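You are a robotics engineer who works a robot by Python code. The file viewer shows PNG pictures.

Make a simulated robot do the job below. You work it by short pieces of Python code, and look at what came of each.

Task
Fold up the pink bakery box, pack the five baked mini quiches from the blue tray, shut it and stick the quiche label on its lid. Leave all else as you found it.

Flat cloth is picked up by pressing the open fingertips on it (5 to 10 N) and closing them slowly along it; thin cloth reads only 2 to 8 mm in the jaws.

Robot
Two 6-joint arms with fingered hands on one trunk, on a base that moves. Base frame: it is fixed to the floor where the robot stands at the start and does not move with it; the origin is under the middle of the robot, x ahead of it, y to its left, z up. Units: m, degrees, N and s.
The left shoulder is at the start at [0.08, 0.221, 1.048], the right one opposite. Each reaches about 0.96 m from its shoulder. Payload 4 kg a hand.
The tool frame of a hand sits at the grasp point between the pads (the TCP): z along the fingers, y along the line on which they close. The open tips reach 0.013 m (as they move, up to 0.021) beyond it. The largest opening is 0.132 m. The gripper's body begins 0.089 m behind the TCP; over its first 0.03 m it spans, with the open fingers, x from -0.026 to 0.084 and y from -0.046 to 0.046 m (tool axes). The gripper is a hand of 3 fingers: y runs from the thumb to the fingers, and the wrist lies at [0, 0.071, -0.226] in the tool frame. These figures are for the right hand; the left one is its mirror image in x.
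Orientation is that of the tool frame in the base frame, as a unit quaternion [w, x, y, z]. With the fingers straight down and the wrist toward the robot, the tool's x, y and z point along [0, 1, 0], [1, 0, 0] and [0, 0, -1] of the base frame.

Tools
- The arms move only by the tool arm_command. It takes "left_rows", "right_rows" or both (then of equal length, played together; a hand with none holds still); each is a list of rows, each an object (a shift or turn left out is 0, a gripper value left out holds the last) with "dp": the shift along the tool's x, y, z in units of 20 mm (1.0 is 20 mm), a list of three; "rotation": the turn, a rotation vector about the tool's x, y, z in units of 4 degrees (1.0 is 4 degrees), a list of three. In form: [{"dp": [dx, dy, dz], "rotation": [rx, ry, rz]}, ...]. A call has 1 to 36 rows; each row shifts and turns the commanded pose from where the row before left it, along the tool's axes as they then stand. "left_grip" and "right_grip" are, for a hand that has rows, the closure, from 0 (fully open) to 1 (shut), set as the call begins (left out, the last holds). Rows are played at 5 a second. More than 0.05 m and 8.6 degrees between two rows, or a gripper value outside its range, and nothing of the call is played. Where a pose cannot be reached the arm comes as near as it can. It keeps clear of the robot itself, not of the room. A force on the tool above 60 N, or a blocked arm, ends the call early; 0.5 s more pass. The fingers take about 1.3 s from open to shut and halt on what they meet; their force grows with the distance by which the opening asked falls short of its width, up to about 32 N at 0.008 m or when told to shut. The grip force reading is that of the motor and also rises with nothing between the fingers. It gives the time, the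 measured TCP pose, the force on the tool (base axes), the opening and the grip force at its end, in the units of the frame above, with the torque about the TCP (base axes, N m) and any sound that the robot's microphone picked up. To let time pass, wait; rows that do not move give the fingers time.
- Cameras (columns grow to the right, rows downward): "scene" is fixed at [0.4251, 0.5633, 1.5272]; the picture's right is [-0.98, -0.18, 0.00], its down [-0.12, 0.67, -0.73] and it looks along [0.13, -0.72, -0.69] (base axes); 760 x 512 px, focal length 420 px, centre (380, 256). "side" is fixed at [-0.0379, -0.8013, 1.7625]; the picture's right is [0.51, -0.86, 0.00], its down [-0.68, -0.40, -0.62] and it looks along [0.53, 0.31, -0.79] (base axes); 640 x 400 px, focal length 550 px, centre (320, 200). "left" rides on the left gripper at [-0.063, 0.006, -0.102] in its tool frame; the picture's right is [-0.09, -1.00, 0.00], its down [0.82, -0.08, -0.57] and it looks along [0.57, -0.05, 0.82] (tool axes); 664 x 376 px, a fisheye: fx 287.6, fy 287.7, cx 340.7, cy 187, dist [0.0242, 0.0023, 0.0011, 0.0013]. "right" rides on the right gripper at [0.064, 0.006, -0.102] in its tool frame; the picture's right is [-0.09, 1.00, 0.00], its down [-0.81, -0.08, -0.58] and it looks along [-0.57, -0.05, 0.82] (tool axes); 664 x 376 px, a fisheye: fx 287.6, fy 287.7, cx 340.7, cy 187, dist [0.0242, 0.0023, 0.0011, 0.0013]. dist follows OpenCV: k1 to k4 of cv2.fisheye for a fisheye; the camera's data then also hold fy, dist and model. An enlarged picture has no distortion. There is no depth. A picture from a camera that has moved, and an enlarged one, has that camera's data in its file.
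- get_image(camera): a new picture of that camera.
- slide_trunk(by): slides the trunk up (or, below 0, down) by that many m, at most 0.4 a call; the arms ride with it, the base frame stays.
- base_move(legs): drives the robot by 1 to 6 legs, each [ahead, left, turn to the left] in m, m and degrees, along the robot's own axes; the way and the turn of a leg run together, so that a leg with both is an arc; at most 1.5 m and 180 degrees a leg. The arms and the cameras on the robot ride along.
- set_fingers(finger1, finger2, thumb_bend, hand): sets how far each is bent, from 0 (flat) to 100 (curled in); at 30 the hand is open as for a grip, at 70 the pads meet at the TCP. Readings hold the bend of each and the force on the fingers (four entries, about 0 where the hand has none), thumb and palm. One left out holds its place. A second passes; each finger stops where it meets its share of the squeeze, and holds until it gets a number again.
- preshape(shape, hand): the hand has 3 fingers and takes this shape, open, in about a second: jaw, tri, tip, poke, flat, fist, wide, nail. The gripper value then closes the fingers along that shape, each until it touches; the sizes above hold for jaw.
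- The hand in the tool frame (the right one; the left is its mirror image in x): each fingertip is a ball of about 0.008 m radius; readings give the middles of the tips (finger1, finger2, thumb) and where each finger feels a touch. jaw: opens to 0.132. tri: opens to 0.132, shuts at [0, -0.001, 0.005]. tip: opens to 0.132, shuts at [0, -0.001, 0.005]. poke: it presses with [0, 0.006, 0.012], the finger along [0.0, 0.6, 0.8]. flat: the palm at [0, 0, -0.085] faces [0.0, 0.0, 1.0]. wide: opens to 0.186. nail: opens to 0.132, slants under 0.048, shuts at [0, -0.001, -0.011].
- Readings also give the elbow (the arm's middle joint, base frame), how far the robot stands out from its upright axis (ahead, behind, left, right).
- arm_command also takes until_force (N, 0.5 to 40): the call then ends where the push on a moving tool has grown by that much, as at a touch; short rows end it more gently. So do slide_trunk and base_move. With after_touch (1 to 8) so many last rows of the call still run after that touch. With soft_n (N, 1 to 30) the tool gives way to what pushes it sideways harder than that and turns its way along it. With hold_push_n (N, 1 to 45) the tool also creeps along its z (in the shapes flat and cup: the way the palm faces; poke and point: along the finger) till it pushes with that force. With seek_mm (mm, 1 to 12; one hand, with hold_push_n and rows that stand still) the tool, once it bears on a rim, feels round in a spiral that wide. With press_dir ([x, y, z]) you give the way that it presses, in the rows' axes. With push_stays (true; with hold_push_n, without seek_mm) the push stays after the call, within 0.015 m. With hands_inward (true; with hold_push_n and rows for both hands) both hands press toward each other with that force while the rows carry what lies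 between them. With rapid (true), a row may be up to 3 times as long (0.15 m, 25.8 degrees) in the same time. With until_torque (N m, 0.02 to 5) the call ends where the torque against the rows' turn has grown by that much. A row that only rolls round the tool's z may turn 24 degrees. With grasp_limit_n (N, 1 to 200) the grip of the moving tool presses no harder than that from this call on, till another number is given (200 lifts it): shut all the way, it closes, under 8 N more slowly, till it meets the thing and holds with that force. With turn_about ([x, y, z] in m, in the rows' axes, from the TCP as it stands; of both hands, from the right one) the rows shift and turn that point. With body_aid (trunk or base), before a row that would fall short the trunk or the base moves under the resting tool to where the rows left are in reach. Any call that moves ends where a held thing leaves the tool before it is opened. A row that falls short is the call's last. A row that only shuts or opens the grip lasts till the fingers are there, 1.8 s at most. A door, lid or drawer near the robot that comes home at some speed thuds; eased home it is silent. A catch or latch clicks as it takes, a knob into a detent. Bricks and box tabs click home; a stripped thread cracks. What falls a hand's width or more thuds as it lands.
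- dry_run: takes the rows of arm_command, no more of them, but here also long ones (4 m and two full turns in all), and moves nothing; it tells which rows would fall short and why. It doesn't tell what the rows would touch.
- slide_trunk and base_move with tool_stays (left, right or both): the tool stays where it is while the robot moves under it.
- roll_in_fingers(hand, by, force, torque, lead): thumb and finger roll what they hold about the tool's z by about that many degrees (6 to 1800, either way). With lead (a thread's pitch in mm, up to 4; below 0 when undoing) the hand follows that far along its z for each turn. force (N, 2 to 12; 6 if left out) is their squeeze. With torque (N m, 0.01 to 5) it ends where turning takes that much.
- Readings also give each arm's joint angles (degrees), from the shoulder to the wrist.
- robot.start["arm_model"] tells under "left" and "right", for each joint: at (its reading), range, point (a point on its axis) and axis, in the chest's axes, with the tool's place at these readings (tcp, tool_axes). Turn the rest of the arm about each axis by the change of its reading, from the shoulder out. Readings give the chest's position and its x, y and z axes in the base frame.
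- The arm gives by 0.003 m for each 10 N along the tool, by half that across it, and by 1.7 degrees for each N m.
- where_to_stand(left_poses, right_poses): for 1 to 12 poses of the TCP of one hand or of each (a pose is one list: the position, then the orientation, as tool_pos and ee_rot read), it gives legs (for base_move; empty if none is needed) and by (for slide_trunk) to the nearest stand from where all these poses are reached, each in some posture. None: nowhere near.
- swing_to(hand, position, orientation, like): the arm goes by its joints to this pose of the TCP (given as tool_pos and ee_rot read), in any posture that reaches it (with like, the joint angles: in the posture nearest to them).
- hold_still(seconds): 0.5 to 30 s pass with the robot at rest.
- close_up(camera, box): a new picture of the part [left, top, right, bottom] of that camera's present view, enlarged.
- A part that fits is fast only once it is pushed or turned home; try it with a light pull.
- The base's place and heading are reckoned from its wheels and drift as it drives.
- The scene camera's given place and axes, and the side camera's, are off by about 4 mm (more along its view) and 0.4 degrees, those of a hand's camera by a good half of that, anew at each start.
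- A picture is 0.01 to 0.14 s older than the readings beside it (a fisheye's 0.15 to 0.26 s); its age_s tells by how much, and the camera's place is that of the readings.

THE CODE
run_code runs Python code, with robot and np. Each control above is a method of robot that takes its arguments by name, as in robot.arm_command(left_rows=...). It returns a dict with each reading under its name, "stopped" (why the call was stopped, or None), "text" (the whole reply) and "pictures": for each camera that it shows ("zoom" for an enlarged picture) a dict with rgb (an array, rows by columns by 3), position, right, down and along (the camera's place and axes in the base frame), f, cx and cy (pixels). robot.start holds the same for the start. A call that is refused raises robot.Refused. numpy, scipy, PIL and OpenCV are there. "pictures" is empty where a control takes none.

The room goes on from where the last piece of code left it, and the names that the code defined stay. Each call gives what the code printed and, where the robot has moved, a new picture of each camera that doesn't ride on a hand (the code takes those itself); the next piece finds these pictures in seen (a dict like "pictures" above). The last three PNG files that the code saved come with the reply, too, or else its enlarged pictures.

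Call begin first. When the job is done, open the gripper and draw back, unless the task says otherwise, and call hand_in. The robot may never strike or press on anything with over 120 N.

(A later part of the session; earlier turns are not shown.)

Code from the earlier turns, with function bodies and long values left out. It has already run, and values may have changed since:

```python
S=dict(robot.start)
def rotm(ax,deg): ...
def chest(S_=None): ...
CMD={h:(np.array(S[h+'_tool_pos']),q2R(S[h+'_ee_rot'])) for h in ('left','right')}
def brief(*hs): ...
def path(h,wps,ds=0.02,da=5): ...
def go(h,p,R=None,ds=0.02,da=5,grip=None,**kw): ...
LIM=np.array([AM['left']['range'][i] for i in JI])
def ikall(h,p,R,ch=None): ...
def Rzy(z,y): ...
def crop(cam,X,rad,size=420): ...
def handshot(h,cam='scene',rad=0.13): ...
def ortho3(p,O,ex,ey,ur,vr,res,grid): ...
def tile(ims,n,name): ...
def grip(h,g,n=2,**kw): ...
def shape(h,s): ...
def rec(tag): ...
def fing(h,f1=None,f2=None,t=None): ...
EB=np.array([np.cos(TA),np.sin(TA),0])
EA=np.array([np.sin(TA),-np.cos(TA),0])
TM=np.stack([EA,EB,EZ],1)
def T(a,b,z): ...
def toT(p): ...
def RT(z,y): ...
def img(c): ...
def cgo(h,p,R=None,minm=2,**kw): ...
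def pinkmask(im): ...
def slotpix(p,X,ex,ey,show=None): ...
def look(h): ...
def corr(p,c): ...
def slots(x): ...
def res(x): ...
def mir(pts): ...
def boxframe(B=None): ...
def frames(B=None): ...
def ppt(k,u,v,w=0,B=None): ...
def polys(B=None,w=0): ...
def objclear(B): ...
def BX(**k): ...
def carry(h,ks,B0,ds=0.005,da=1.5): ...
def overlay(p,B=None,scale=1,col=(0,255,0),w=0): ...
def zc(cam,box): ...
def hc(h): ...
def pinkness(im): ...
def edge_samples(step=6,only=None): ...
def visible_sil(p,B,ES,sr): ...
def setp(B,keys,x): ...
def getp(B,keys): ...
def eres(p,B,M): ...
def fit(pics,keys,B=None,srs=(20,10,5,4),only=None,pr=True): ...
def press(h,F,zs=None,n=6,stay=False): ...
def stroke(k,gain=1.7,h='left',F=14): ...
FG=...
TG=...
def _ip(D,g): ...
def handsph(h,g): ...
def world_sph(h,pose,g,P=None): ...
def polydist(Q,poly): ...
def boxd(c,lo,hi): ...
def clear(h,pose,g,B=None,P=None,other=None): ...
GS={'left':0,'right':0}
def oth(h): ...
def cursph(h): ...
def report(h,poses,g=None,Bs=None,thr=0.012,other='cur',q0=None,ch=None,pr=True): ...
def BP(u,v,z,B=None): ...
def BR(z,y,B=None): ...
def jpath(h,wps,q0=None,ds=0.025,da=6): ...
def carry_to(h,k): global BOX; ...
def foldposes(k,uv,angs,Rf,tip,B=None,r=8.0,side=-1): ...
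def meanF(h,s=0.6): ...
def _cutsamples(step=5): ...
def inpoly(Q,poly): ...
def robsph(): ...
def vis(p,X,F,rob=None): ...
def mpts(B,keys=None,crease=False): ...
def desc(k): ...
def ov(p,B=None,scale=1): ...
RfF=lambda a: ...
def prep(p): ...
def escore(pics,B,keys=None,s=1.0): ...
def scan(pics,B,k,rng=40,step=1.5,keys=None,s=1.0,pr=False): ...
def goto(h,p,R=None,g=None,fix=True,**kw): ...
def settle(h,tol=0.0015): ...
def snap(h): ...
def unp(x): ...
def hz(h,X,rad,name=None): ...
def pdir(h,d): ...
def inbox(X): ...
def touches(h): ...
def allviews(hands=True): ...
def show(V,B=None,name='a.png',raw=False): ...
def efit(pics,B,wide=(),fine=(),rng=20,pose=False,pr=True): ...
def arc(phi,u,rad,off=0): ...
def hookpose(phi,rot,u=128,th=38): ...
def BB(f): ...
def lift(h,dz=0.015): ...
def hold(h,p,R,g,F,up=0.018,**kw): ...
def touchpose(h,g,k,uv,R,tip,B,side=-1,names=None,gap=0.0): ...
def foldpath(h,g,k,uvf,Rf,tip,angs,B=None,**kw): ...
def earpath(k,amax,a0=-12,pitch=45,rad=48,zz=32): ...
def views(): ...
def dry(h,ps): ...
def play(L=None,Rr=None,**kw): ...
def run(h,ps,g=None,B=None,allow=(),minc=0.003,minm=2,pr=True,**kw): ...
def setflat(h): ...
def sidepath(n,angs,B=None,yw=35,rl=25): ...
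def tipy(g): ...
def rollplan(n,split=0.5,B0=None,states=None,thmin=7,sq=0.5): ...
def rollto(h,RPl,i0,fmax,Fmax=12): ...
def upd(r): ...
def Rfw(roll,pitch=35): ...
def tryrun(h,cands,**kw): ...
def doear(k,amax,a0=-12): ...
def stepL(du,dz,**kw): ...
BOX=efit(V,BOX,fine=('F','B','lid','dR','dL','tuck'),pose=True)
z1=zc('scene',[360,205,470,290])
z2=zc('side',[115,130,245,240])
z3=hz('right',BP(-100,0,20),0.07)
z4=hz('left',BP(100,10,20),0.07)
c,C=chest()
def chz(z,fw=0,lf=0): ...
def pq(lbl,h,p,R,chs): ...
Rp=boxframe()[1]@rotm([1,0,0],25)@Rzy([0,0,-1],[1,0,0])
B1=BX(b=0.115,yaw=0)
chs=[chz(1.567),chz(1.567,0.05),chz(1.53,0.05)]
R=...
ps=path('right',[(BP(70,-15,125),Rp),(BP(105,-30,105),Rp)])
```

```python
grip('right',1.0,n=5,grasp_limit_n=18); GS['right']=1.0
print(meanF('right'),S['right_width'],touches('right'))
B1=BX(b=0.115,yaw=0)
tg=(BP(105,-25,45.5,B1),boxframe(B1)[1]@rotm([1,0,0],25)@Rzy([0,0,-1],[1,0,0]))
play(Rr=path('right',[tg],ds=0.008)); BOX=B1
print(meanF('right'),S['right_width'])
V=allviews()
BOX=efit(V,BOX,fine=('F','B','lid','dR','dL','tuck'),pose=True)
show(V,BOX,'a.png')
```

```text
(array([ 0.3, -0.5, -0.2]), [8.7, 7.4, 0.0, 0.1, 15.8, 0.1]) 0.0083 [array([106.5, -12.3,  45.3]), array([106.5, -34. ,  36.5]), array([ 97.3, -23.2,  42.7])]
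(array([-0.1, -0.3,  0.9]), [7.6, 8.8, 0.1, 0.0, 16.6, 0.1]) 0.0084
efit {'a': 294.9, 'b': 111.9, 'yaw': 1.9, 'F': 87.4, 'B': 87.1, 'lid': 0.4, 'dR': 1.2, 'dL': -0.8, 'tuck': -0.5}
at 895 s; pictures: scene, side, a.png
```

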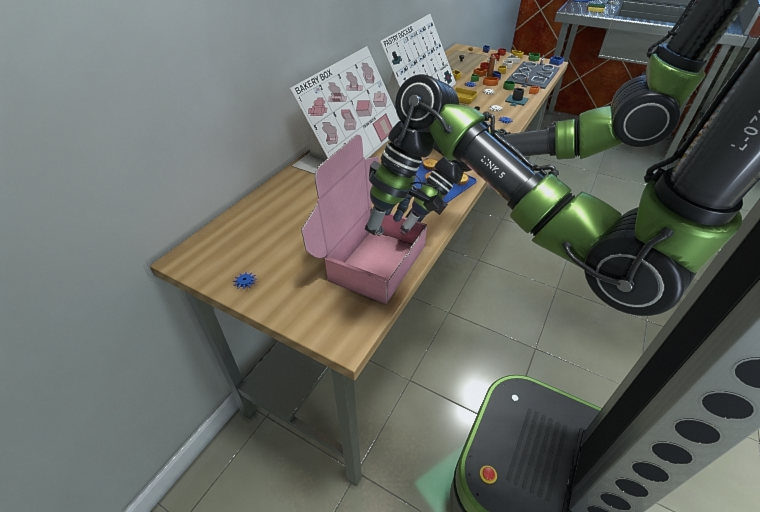

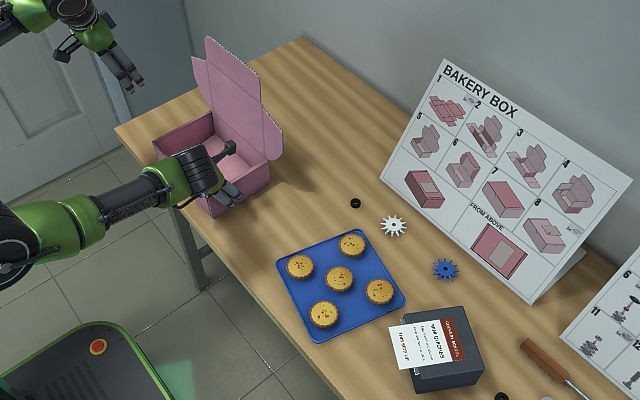

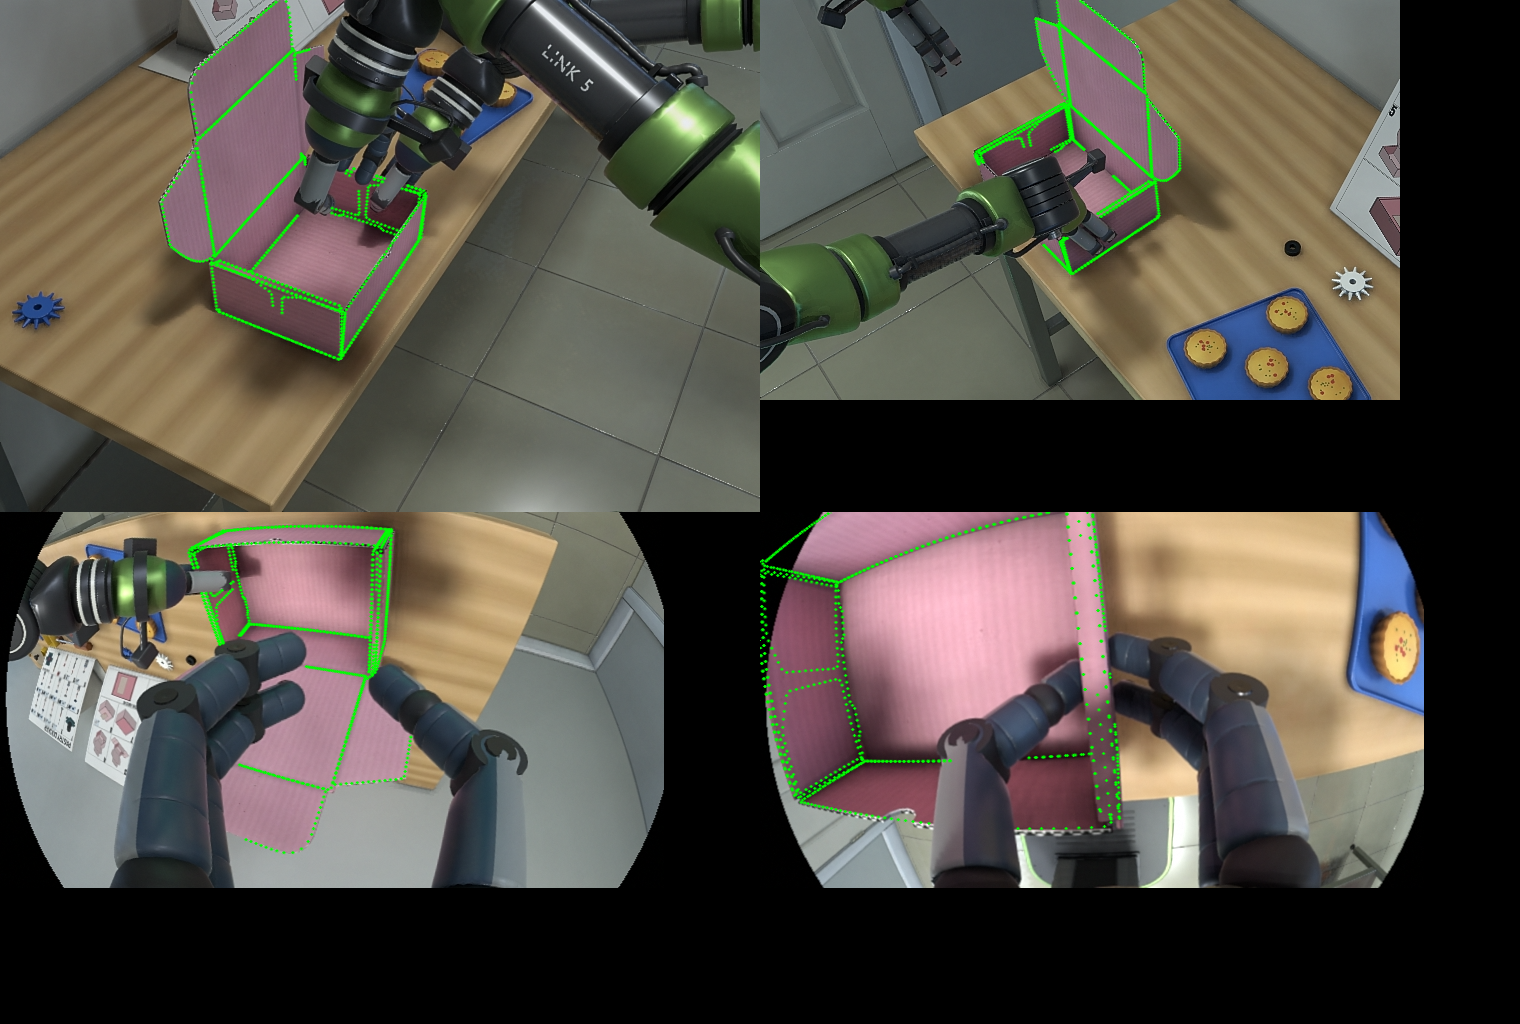

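```python
grip('right',1.0,n=2,grasp_limit_n=26)
go('right',CMD['right'][0]-[0,0,0.002],ds=0.001); print(meanF('right'))
def tuckpose(u,d,psi,B):
    t,Rk=frames(B)['tuck']   # panel axes: u, along, inner normal
    R=Rk@rotm([1,0,0],psi)@Rzy([0,-1,0],[0,0,-1])
    return (t+Rk@np.array([u,298+d,0])/1000-R@np.array([0,0,0.0035]),R)
pt=tuckpose(-30,21,35,BOX); print(np.round(boxframe()[1].T@pt[1],2),inbox(pt[0]))
pa=tuckpose(-165,24,38,BOX)
Rm=boxframe()[1]@rotm([1,0,0],45)@rotm([0,0,1],45)@Rzy([0,0,-1],[1,0,0])
ps=path('left',[(BP(-165,-20,250),Rm),(pa[0]+BP(0,-50,15)-BP(0,0,0),boxframe()[1]@rotm([1,0,0],45)@Rzy([0,0,-1],[0,1,0])),pa])
run('left',ps,0.7); settle('left')
goto('left',*pt,pr=True,ds=0.015)
V=allviews(); show(V,BOX,'a.png')
# planned sweep
for tau,phi in((30,-8),(60,-16),(90,-25),(105,-30)):
    Bk=BX(tuck=tau,lid=phi); print(tau,end=' '); report('left',[tuckpose(-30,21,33,Bk)],1.0,Bk)
```

```text
(array([-0.2,  0.3,  1.3]), [11.1, 12.1, 0.0, 0.1, 23.3, 0.1])
[[-1.    0.    0.  ]
 [-0.    0.85  0.53]
 [ 0.    0.53 -0.85]] [-30.   85.8 245.4]
left worst margin 5.2 end q [  -4.   20.   85.    0. -110.    6.] min elbow z 1.190 min wrist z 1.248 min|q5| 99
   n=24 maxdq=7 near: {}
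left worst margin 4.9 end q [ -18.   26.   75.    3. -109.   21.] min elbow z 1.226 min wrist z 1.277 min|q5| 109
   n=10 maxdq=2 near: {'tuck': '12 f1_1 @5'}
30 left worst margin 26.4 end q [-21.  16.  84.  -5. -89.  23.] min elbow z 1.217 min wrist z 1.238 min|q5| 89
   n=1 maxdq=0 near: {'lid': '11 th_tip @0', 'tuck': '-5 th_tip @0'}
60 left worst margin 55.6 end q [-24.   9.  81. -16. -59.  30.] min elbow z 1.202 min wrist z 1.163 min|q5| 59
   n=1 maxdq=0 near: {'lid': '11 th_tip @0', 'tuck': '-5 th_tip @0'}
90 left worst margin 59.6 end q [-24.  11.  62. -48. -29.  60.] min elbow z 1.206 min wrist z 1.067 min|q5| 29
   n=1 maxdq=0 near: {'lid': '11 th_tip @0', 'tuck': '-5 th_tip @0'}
105 left worst margin 39.5 end q [-24.  18.  42. -97. -24. 109.] min elbow z 1.222 min wrist z 1.016 min|q5| 24
   n=1 maxdq=0 near: {'lid': '8 th_0 @0', 'tuck': '-5 th_tip @0'}
at 908 s; pictures: scene, side, a.png
```

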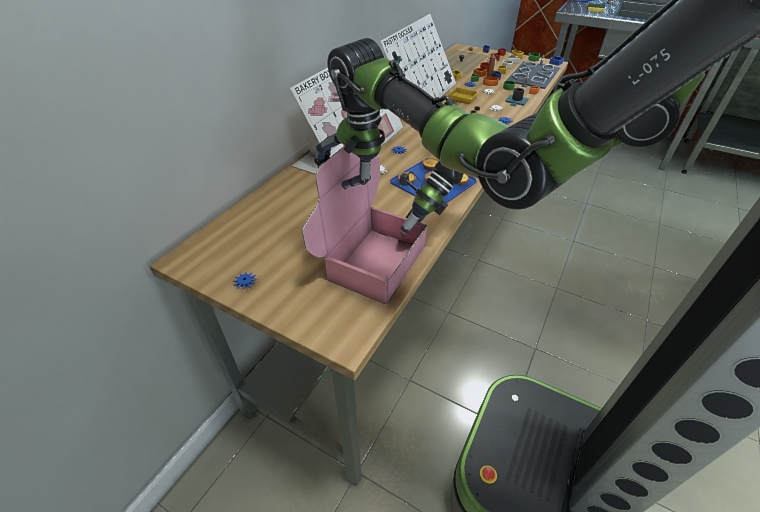

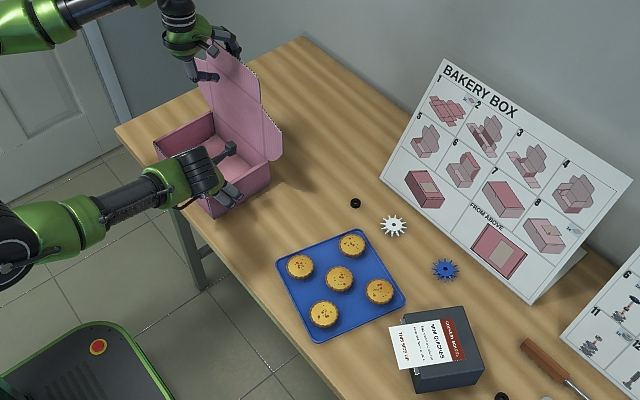

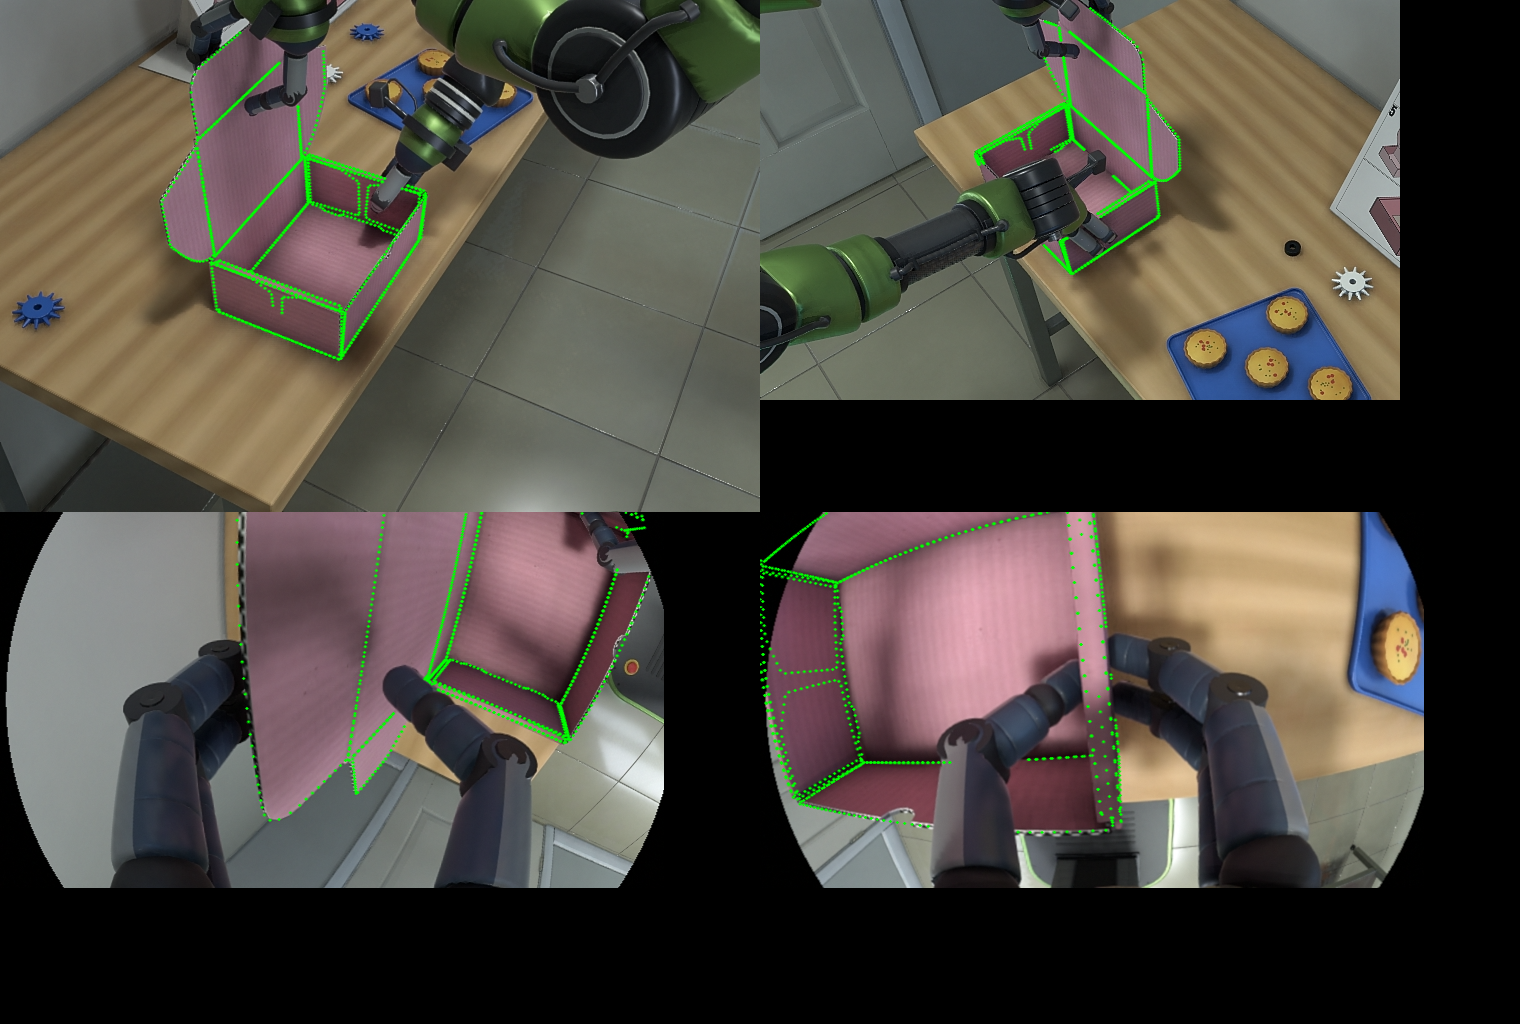

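```python
def views(): return zc('scene',[225,105,535,345]),zc('side',[90,15,410,270])
go('right',CMD['right'][0]-[0,0,0.0025],ds=0.001); print(meanF('right'))
grip('left',1.0,n=6,grasp_limit_n=26); GS['left']=1.0
print(meanF('left'),S['left_width'],touches('left'),S['left_fingertips'])
V=allviews(); B2=efit(V,BOX,wide=('tuck',),fine=('lid','B'),rng=30)
def tuckstep(t0,p0,t1,p1,psi0,psi1,d=21,n=6):
    ps=[tuckpose(-30,d,psi0+(psi1-psi0)*s,BX(tuck=t0+(t1-t0)*s,lid=p0+(p1-p0)*s)) for s in np.linspace(0,1,n+1)[1:]]
    run('left',ps,1.0,BX(tuck=t1,lid=p1),allow=('tuck','lid'),pr=False); print('L',meanF('left'),S['left_width'],'R',np.round(TM.T@S['right_wrist_force'],1))
tuckstep(0,0,25,-6,35,33)
V=allviews(); B2=efit(V,BX(tuck=35,lid=-6),wide=('tuck','lid'),fine=('B',),rng=20,pose=True); show(V,B2,'a.png')
```

```text
(array([ 1.6, -0.9,  6.8]), [11.2, 14.8, 0.0, 0.0, 25.0, 0.0])
(array([ 1.2, -0.9,  0.2]), [11.1, 10.0, 0.0, 0.0, 22.2, 0.0]) 0.0022 [array([-17.1,  91.8, 247. ]), array([-39.2,  90.9, 246.7]), array([-27.9,  87.4, 239.7])] [[-0.0126, 0.009, 0.0047], [0.0121, 0.0101, 0.0047], [-0.0001, -0.0063, 0.0033]]
efit {'tuck': 5.0, 'lid': -0.0, 'B': 86.9}
L (array([ 1.2, -3. , -0.7]), [11.6, 12.6, 0.0, 0.0, 27.3, 0.0]) 0.0023 R [-1.9  2.4  5.8]
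efit {'a': 294.1, 'b': 115.2, 'yaw': 0.6, 'tuck': 27.5, 'lid': -5.1, 'B': 87.2}
at 916 s; pictures: scene, side, a.png
```

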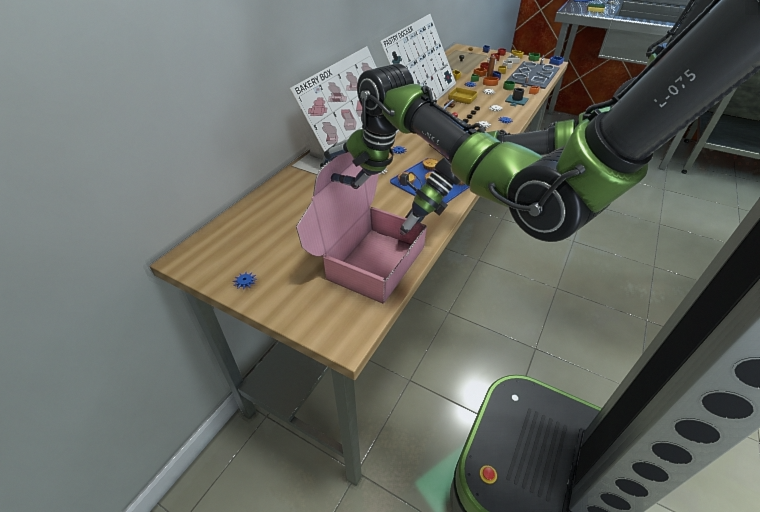

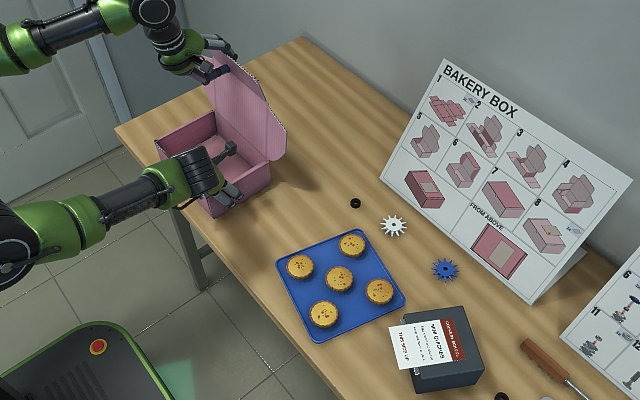

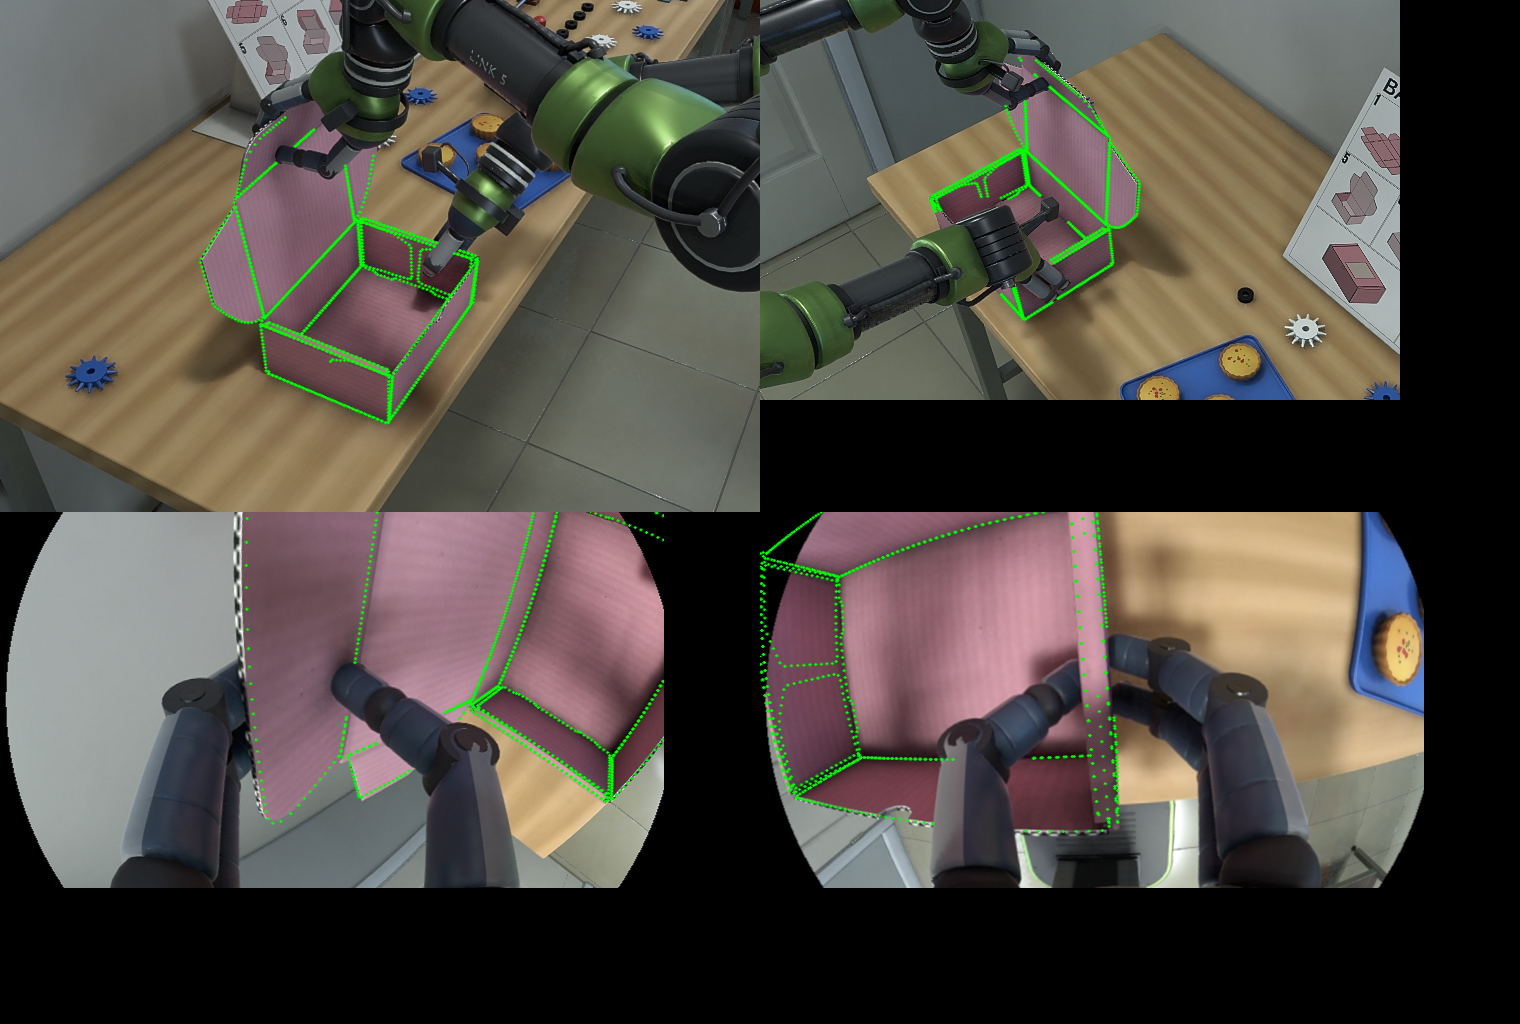

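```python
tuckstep(25,-6,52,-12,33,33)
tuckstep(52,-12,78,-18,33,33)
V=allviews(); B2=efit(V,BX(tuck=80,lid=-18,b=B2['b'],yaw=B2['yaw'],a=B2['a']),wide=('tuck','lid'),fine=('B',),rng=12,pose=True); show(V,B2,'a.png')
print(S['left_torque'],touches('left'))
```

```text
L (array([ 1.3, -2.6,  1.1]), [11.5, 13.0, 0.0, 0.0, 28.0, 0.0]) 0.0022 R [-1.8  2.1  5.6]
L (array([ 2.3, -2.5,  0.3]), [12.4, 13.3, 0.1, 0.1, 27.5, 0.0]) 0.0023 R [-1.3  3.   5.6]
efit {'a': 293.9, 'b': 116.0, 'yaw': 0.3, 'tuck': 76.2, 'lid': -15.8, 'B': 87.0}
[0.02, 0.19, -0.07] [array([-18.3, 112.7, 229.2]), array([-41.2, 113. , 228.5]), array([-29.1, 117.1, 221.4])]
at 921 s; pictures: scene, side, a.png
```

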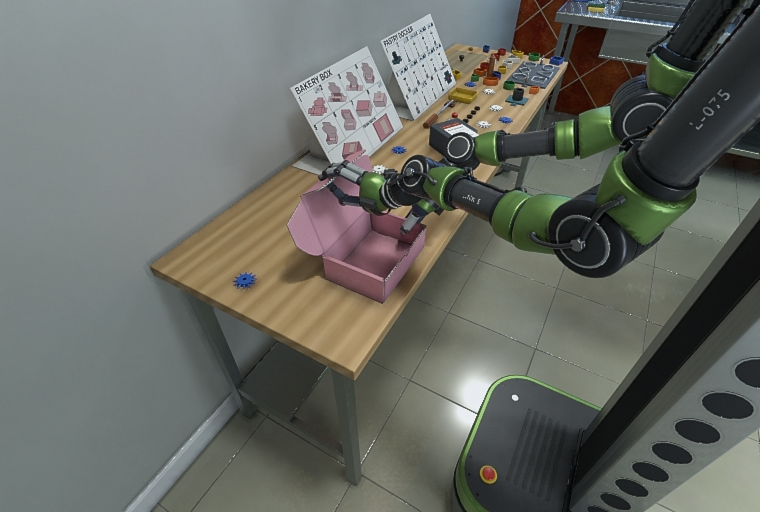

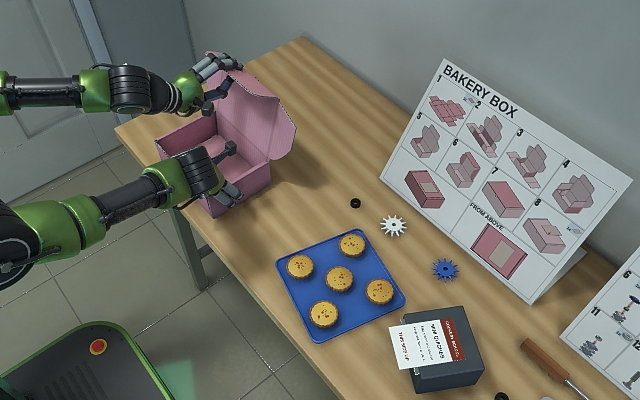

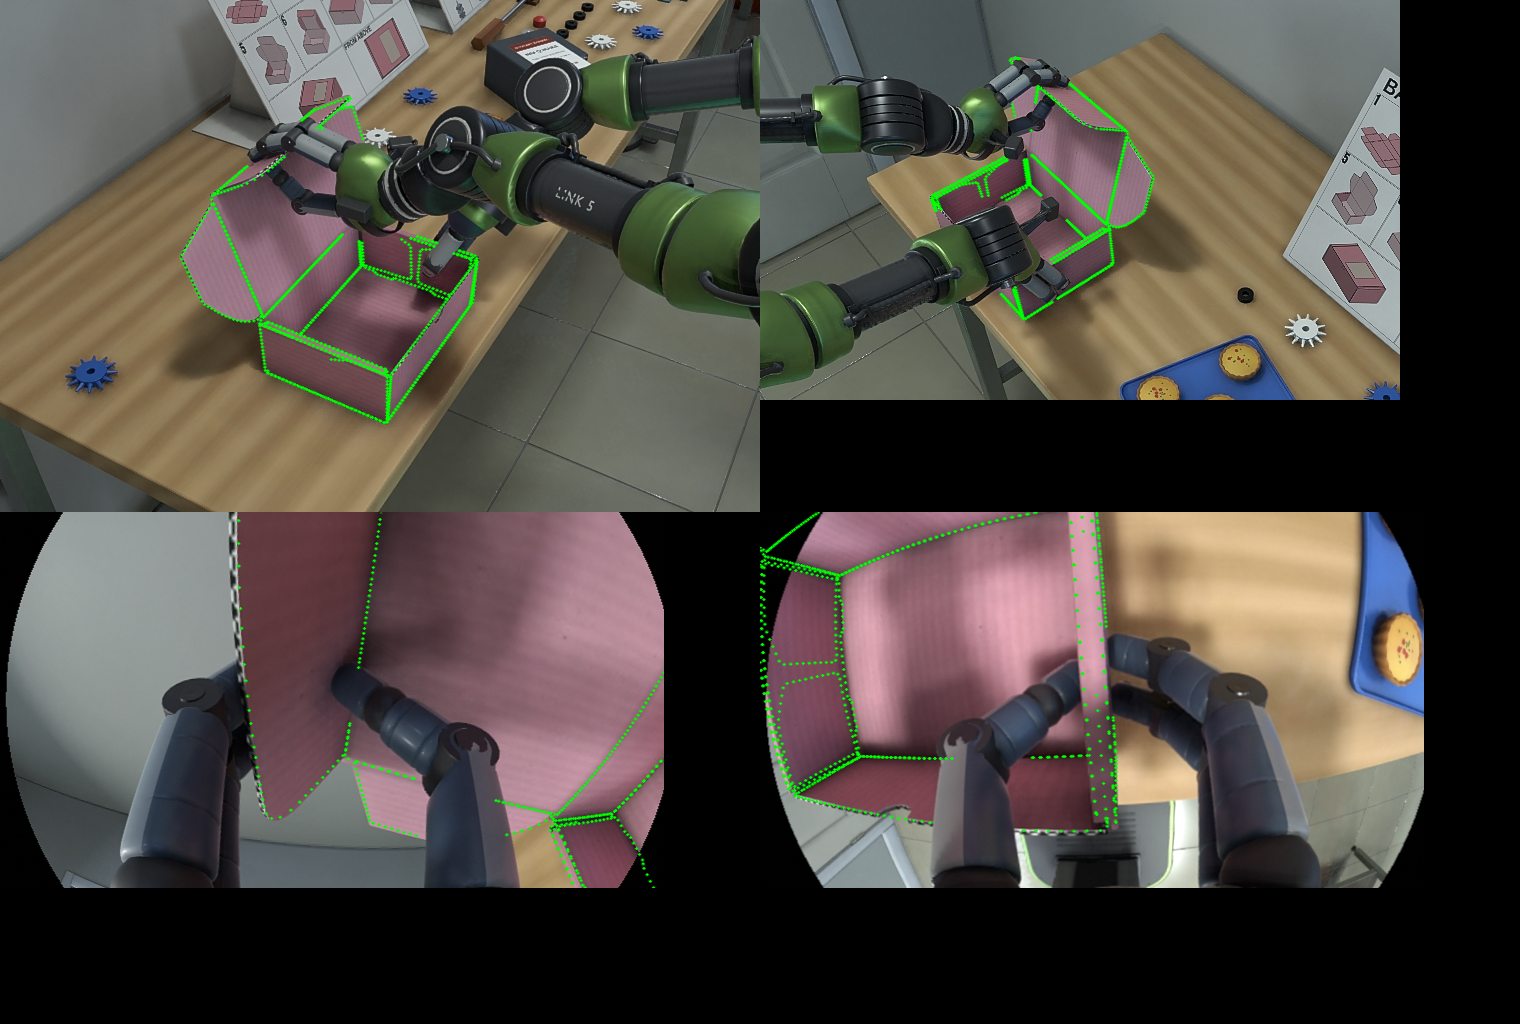

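```python
tuckstep(78,-18,101,-42,33,33,n=7)
V=allviews(); B2=efit(V,BX(tuck=99,lid=-40,b=B2['b'],yaw=B2['yaw'],a=B2['a']),wide=('tuck','lid'),fine=('B',),rng=10,pose=True); show(V,B2,'a.png')
for i in range(4):
    upd(robot.hold_still(seconds=3)); print(np.round(TM.T@S['left_mean force'],2),np.round(TM.T@S['left_torque'],3),S['left_finger forces'])
```

```text
L (array([ 2.8, -0.1,  2.7]), [13.4, 13.6, 0.1, 0.0, 25.4, 0.0]) 0.0013 R [-2.   2.4  5.4]
efit {'a': 295.0, 'b': 116.4, 'yaw': 0.4, 'tuck': 100.7, 'lid': -40.1, 'B': 86.8}
[ 2.99 -1.4   1.85] [-0.152  0.01  -0.04 ] [12.9, 12.6, 0.0, 0.1, 24.8, 0.1]
[ 3.1  -1.32  1.35] [-0.092 -0.011 -0.02 ] [12.8, 12.6, 0.1, 0.1, 24.9, 0.1]
[ 3.12 -1.62  0.87] [-0.092 -0.011 -0.05 ] [12.4, 13.4, 0.0, 0.0, 26.1, 0.0]
[ 2.91 -1.92  0.51] [-0.092 -0.011 -0.05 ] [12.3, 13.4, 0.0, 0.1, 26.1, 0.1]
at 936 s; pictures: scene, side, a.png
```

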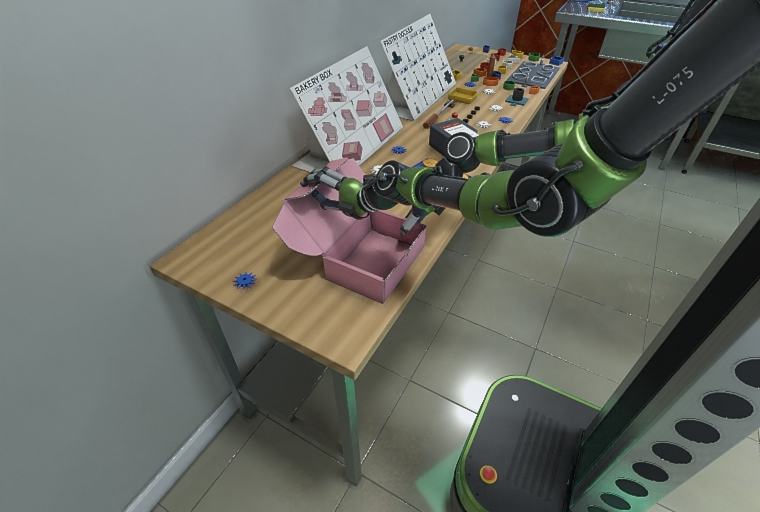

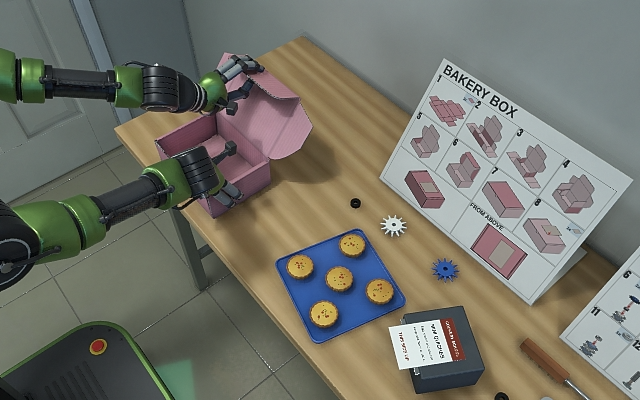

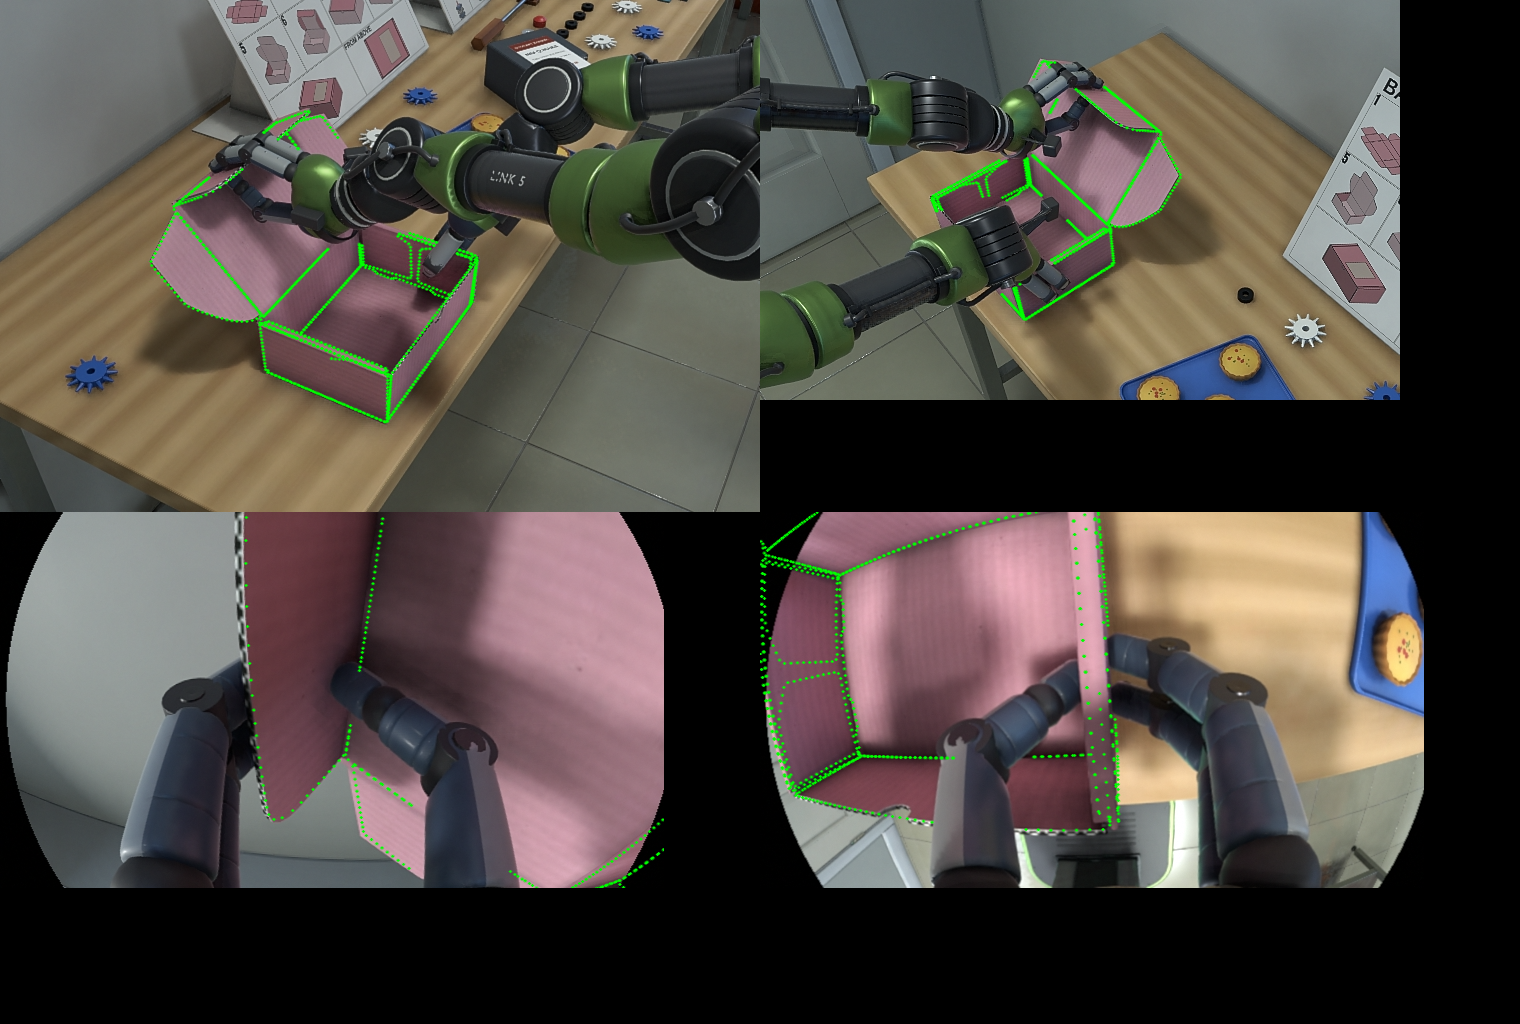

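```python
tuckstep(101,-42,85,-61,33,33,n=6)
V=allviews(); B3=efit(V,BX(tuck=88,lid=-59,b=B2['b'],yaw=B2['yaw'],a=B2['a']),wide=('tuck','lid'),fine=('B',),rng=10,pose=True)
tuckstep(85,-61,66,-28,33,33,n=9)
grip('left',0.7,n=5); GS['left']=0.7
V=allviews(); B2=efit(V,BX(tuck=68,lid=-25,b=B2['b'],yaw=B2['yaw'],a=B2['a']),wide=('lid','tuck'),fine=('B',),rng=20,pose=True); show(V,B2,'a.png'); print(meanF('left'))
```

```text
L (array([ 3.3, -3.8, -0.1]), [12.0, 11.5, 0.0, 0.0, 26.5, 0.0]) 0.001 R [-2.2  2.7  5.2]
efit {'a': 294.4, 'b': 116.0, 'yaw': 0.6, 'tuck': 96.9, 'lid': -58.5, 'B': 86.1}
L (array([ 1.2, -2.8,  0.7]), [11.3, 10.7, 0.0, 0.0, 25.8, 0.1]) 0.0015 R [-1.6  0.8  7.8]
efit {'a': 295.0, 'b': 114.9, 'yaw': 0.8, 'lid': -31.6, 'tuck': 78.3, 'B': 86.2}
(array([-0.3,  0.1, -0.9]), [0.0, 0.0, 0.1, 0.0, 0.0, 0.1])
at 946 s; pictures: scene, side, a.png
```

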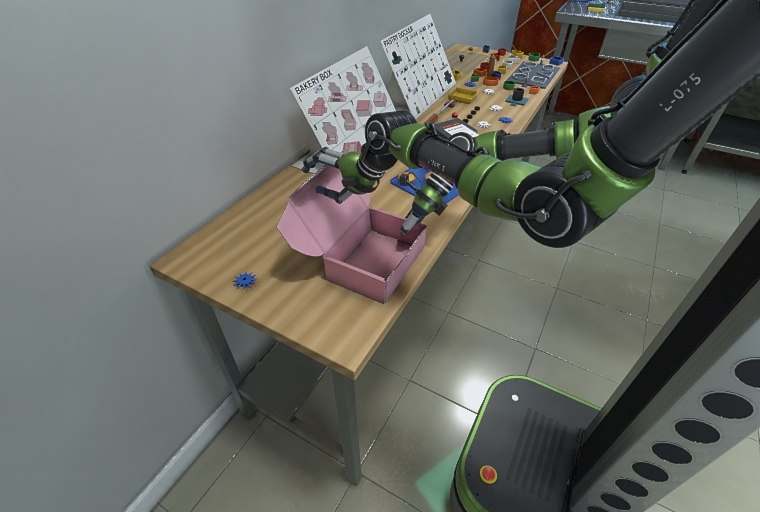

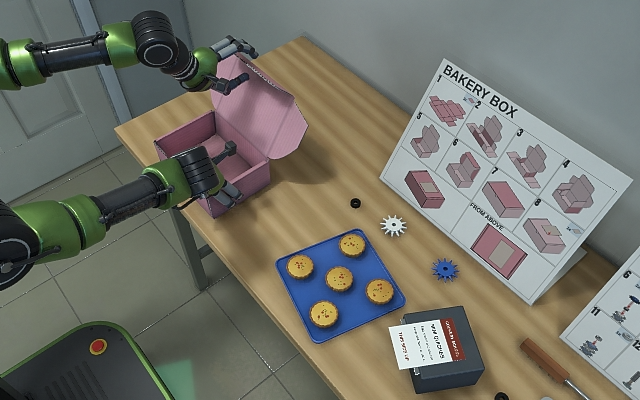

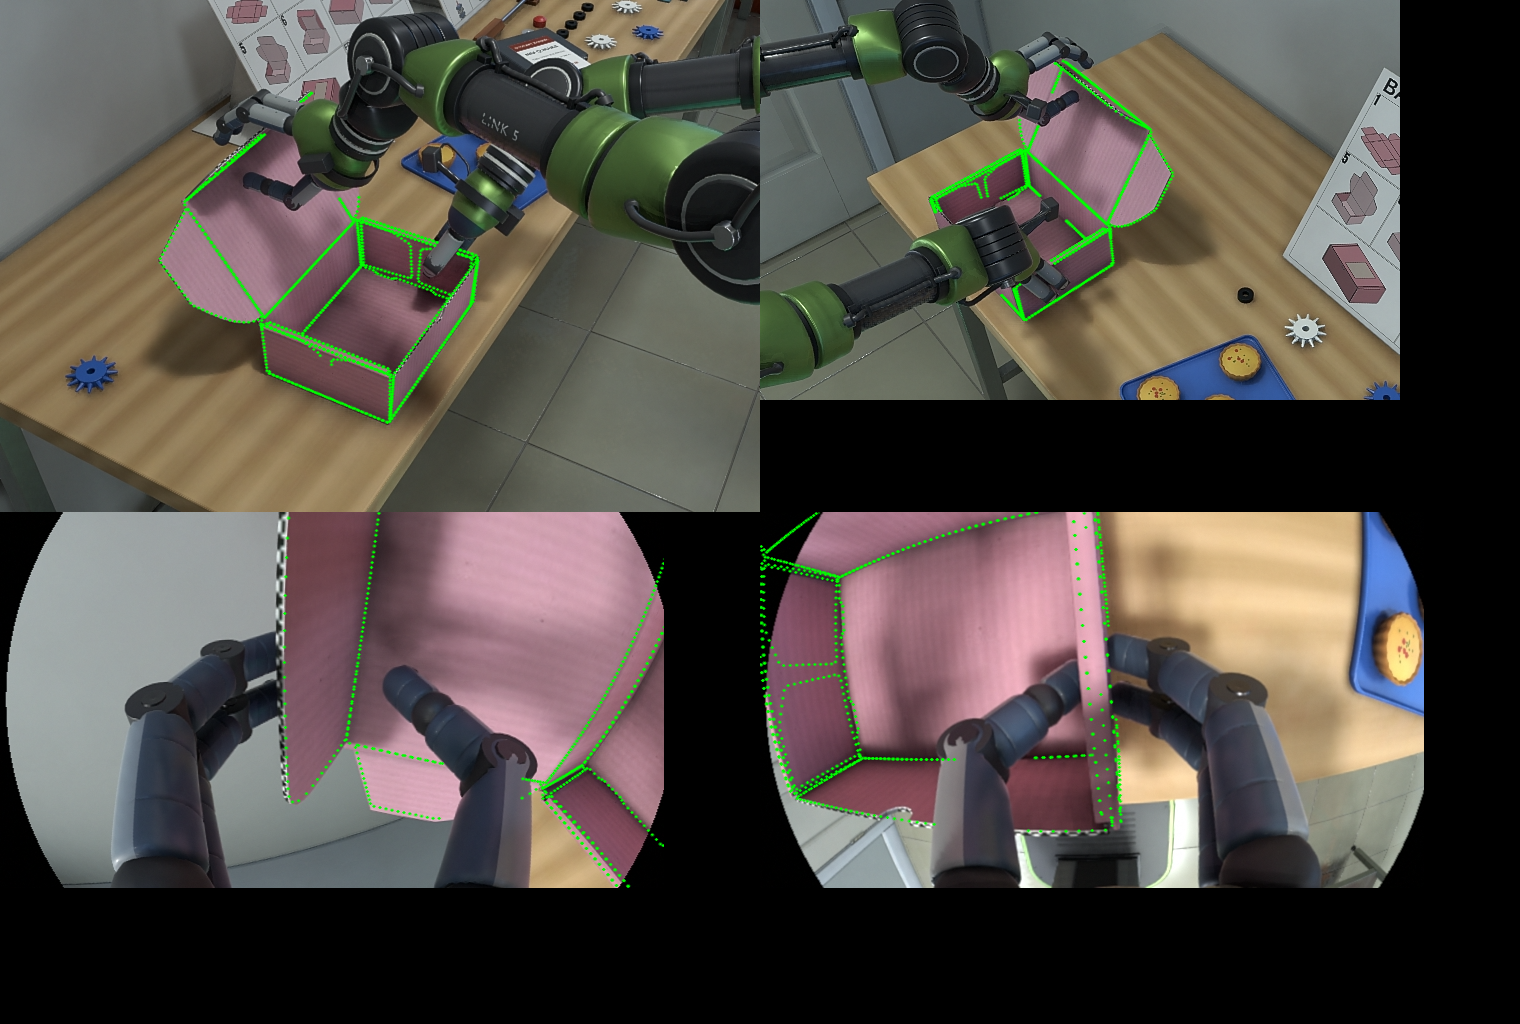

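```python
BOX=B2
p,R=CMD['left']
tv=frames()['tuck'][1][:,1]
run('left',path('left',[(p+tv*0.05-R[:,2]*0.03,R)]),0.7,allow=('tuck',),minm=1)
# right: release and go to the floor hold
go('right',CMD['right'][0]+[0,0,0.003],ds=0.002); grip('right',0.75,n=4); GS['right']=0.75
def Lpush(yaw,dn): return boxframe()[1]@rotm([0,0,1],yaw)@rotm([0,1,0],dn)@Rzy([1,0,0],[0,0,1])
run('left',path('left',[(BP(-150,10,260),boxframe()[1]@rotm([1,0,0],70)@Rzy([0,0,-1],[0,1,0])),(BP(-230,60,200),Lpush(45,25))]),0.7); settle('left')
V=allviews(); BOX=efit(V,BOX,wide=('lid','tuck'),fine=('B','F','dL','dR'),rng=10,pose=True); show(V,BOX,'a.png')
```

```text
left worst margin 40.1 end q [-24.   7.  94. -13. -75.  27.] min elbow z 1.197 min wrist z 1.184 min|q5| 67
   n=4 maxdq=5 near: {'tuck': '10 f2_tip @0'}
left worst margin 36.5 end q [ 19.  11.  78.  23. -79. -66.] min elbow z 1.188 min wrist z 1.162 min|q5| 69
   n=17 maxdq=9 near: {}
efit {'a': 295.9, 'b': 113.8, 'yaw': 0.8, 'lid': -33.5, 'tuck': 77.8, 'B': 86.3, 'F': 87.2, 'dL': 0.8, 'dR': 5.3}
at 955 s; pictures: scene, side, a.png
```

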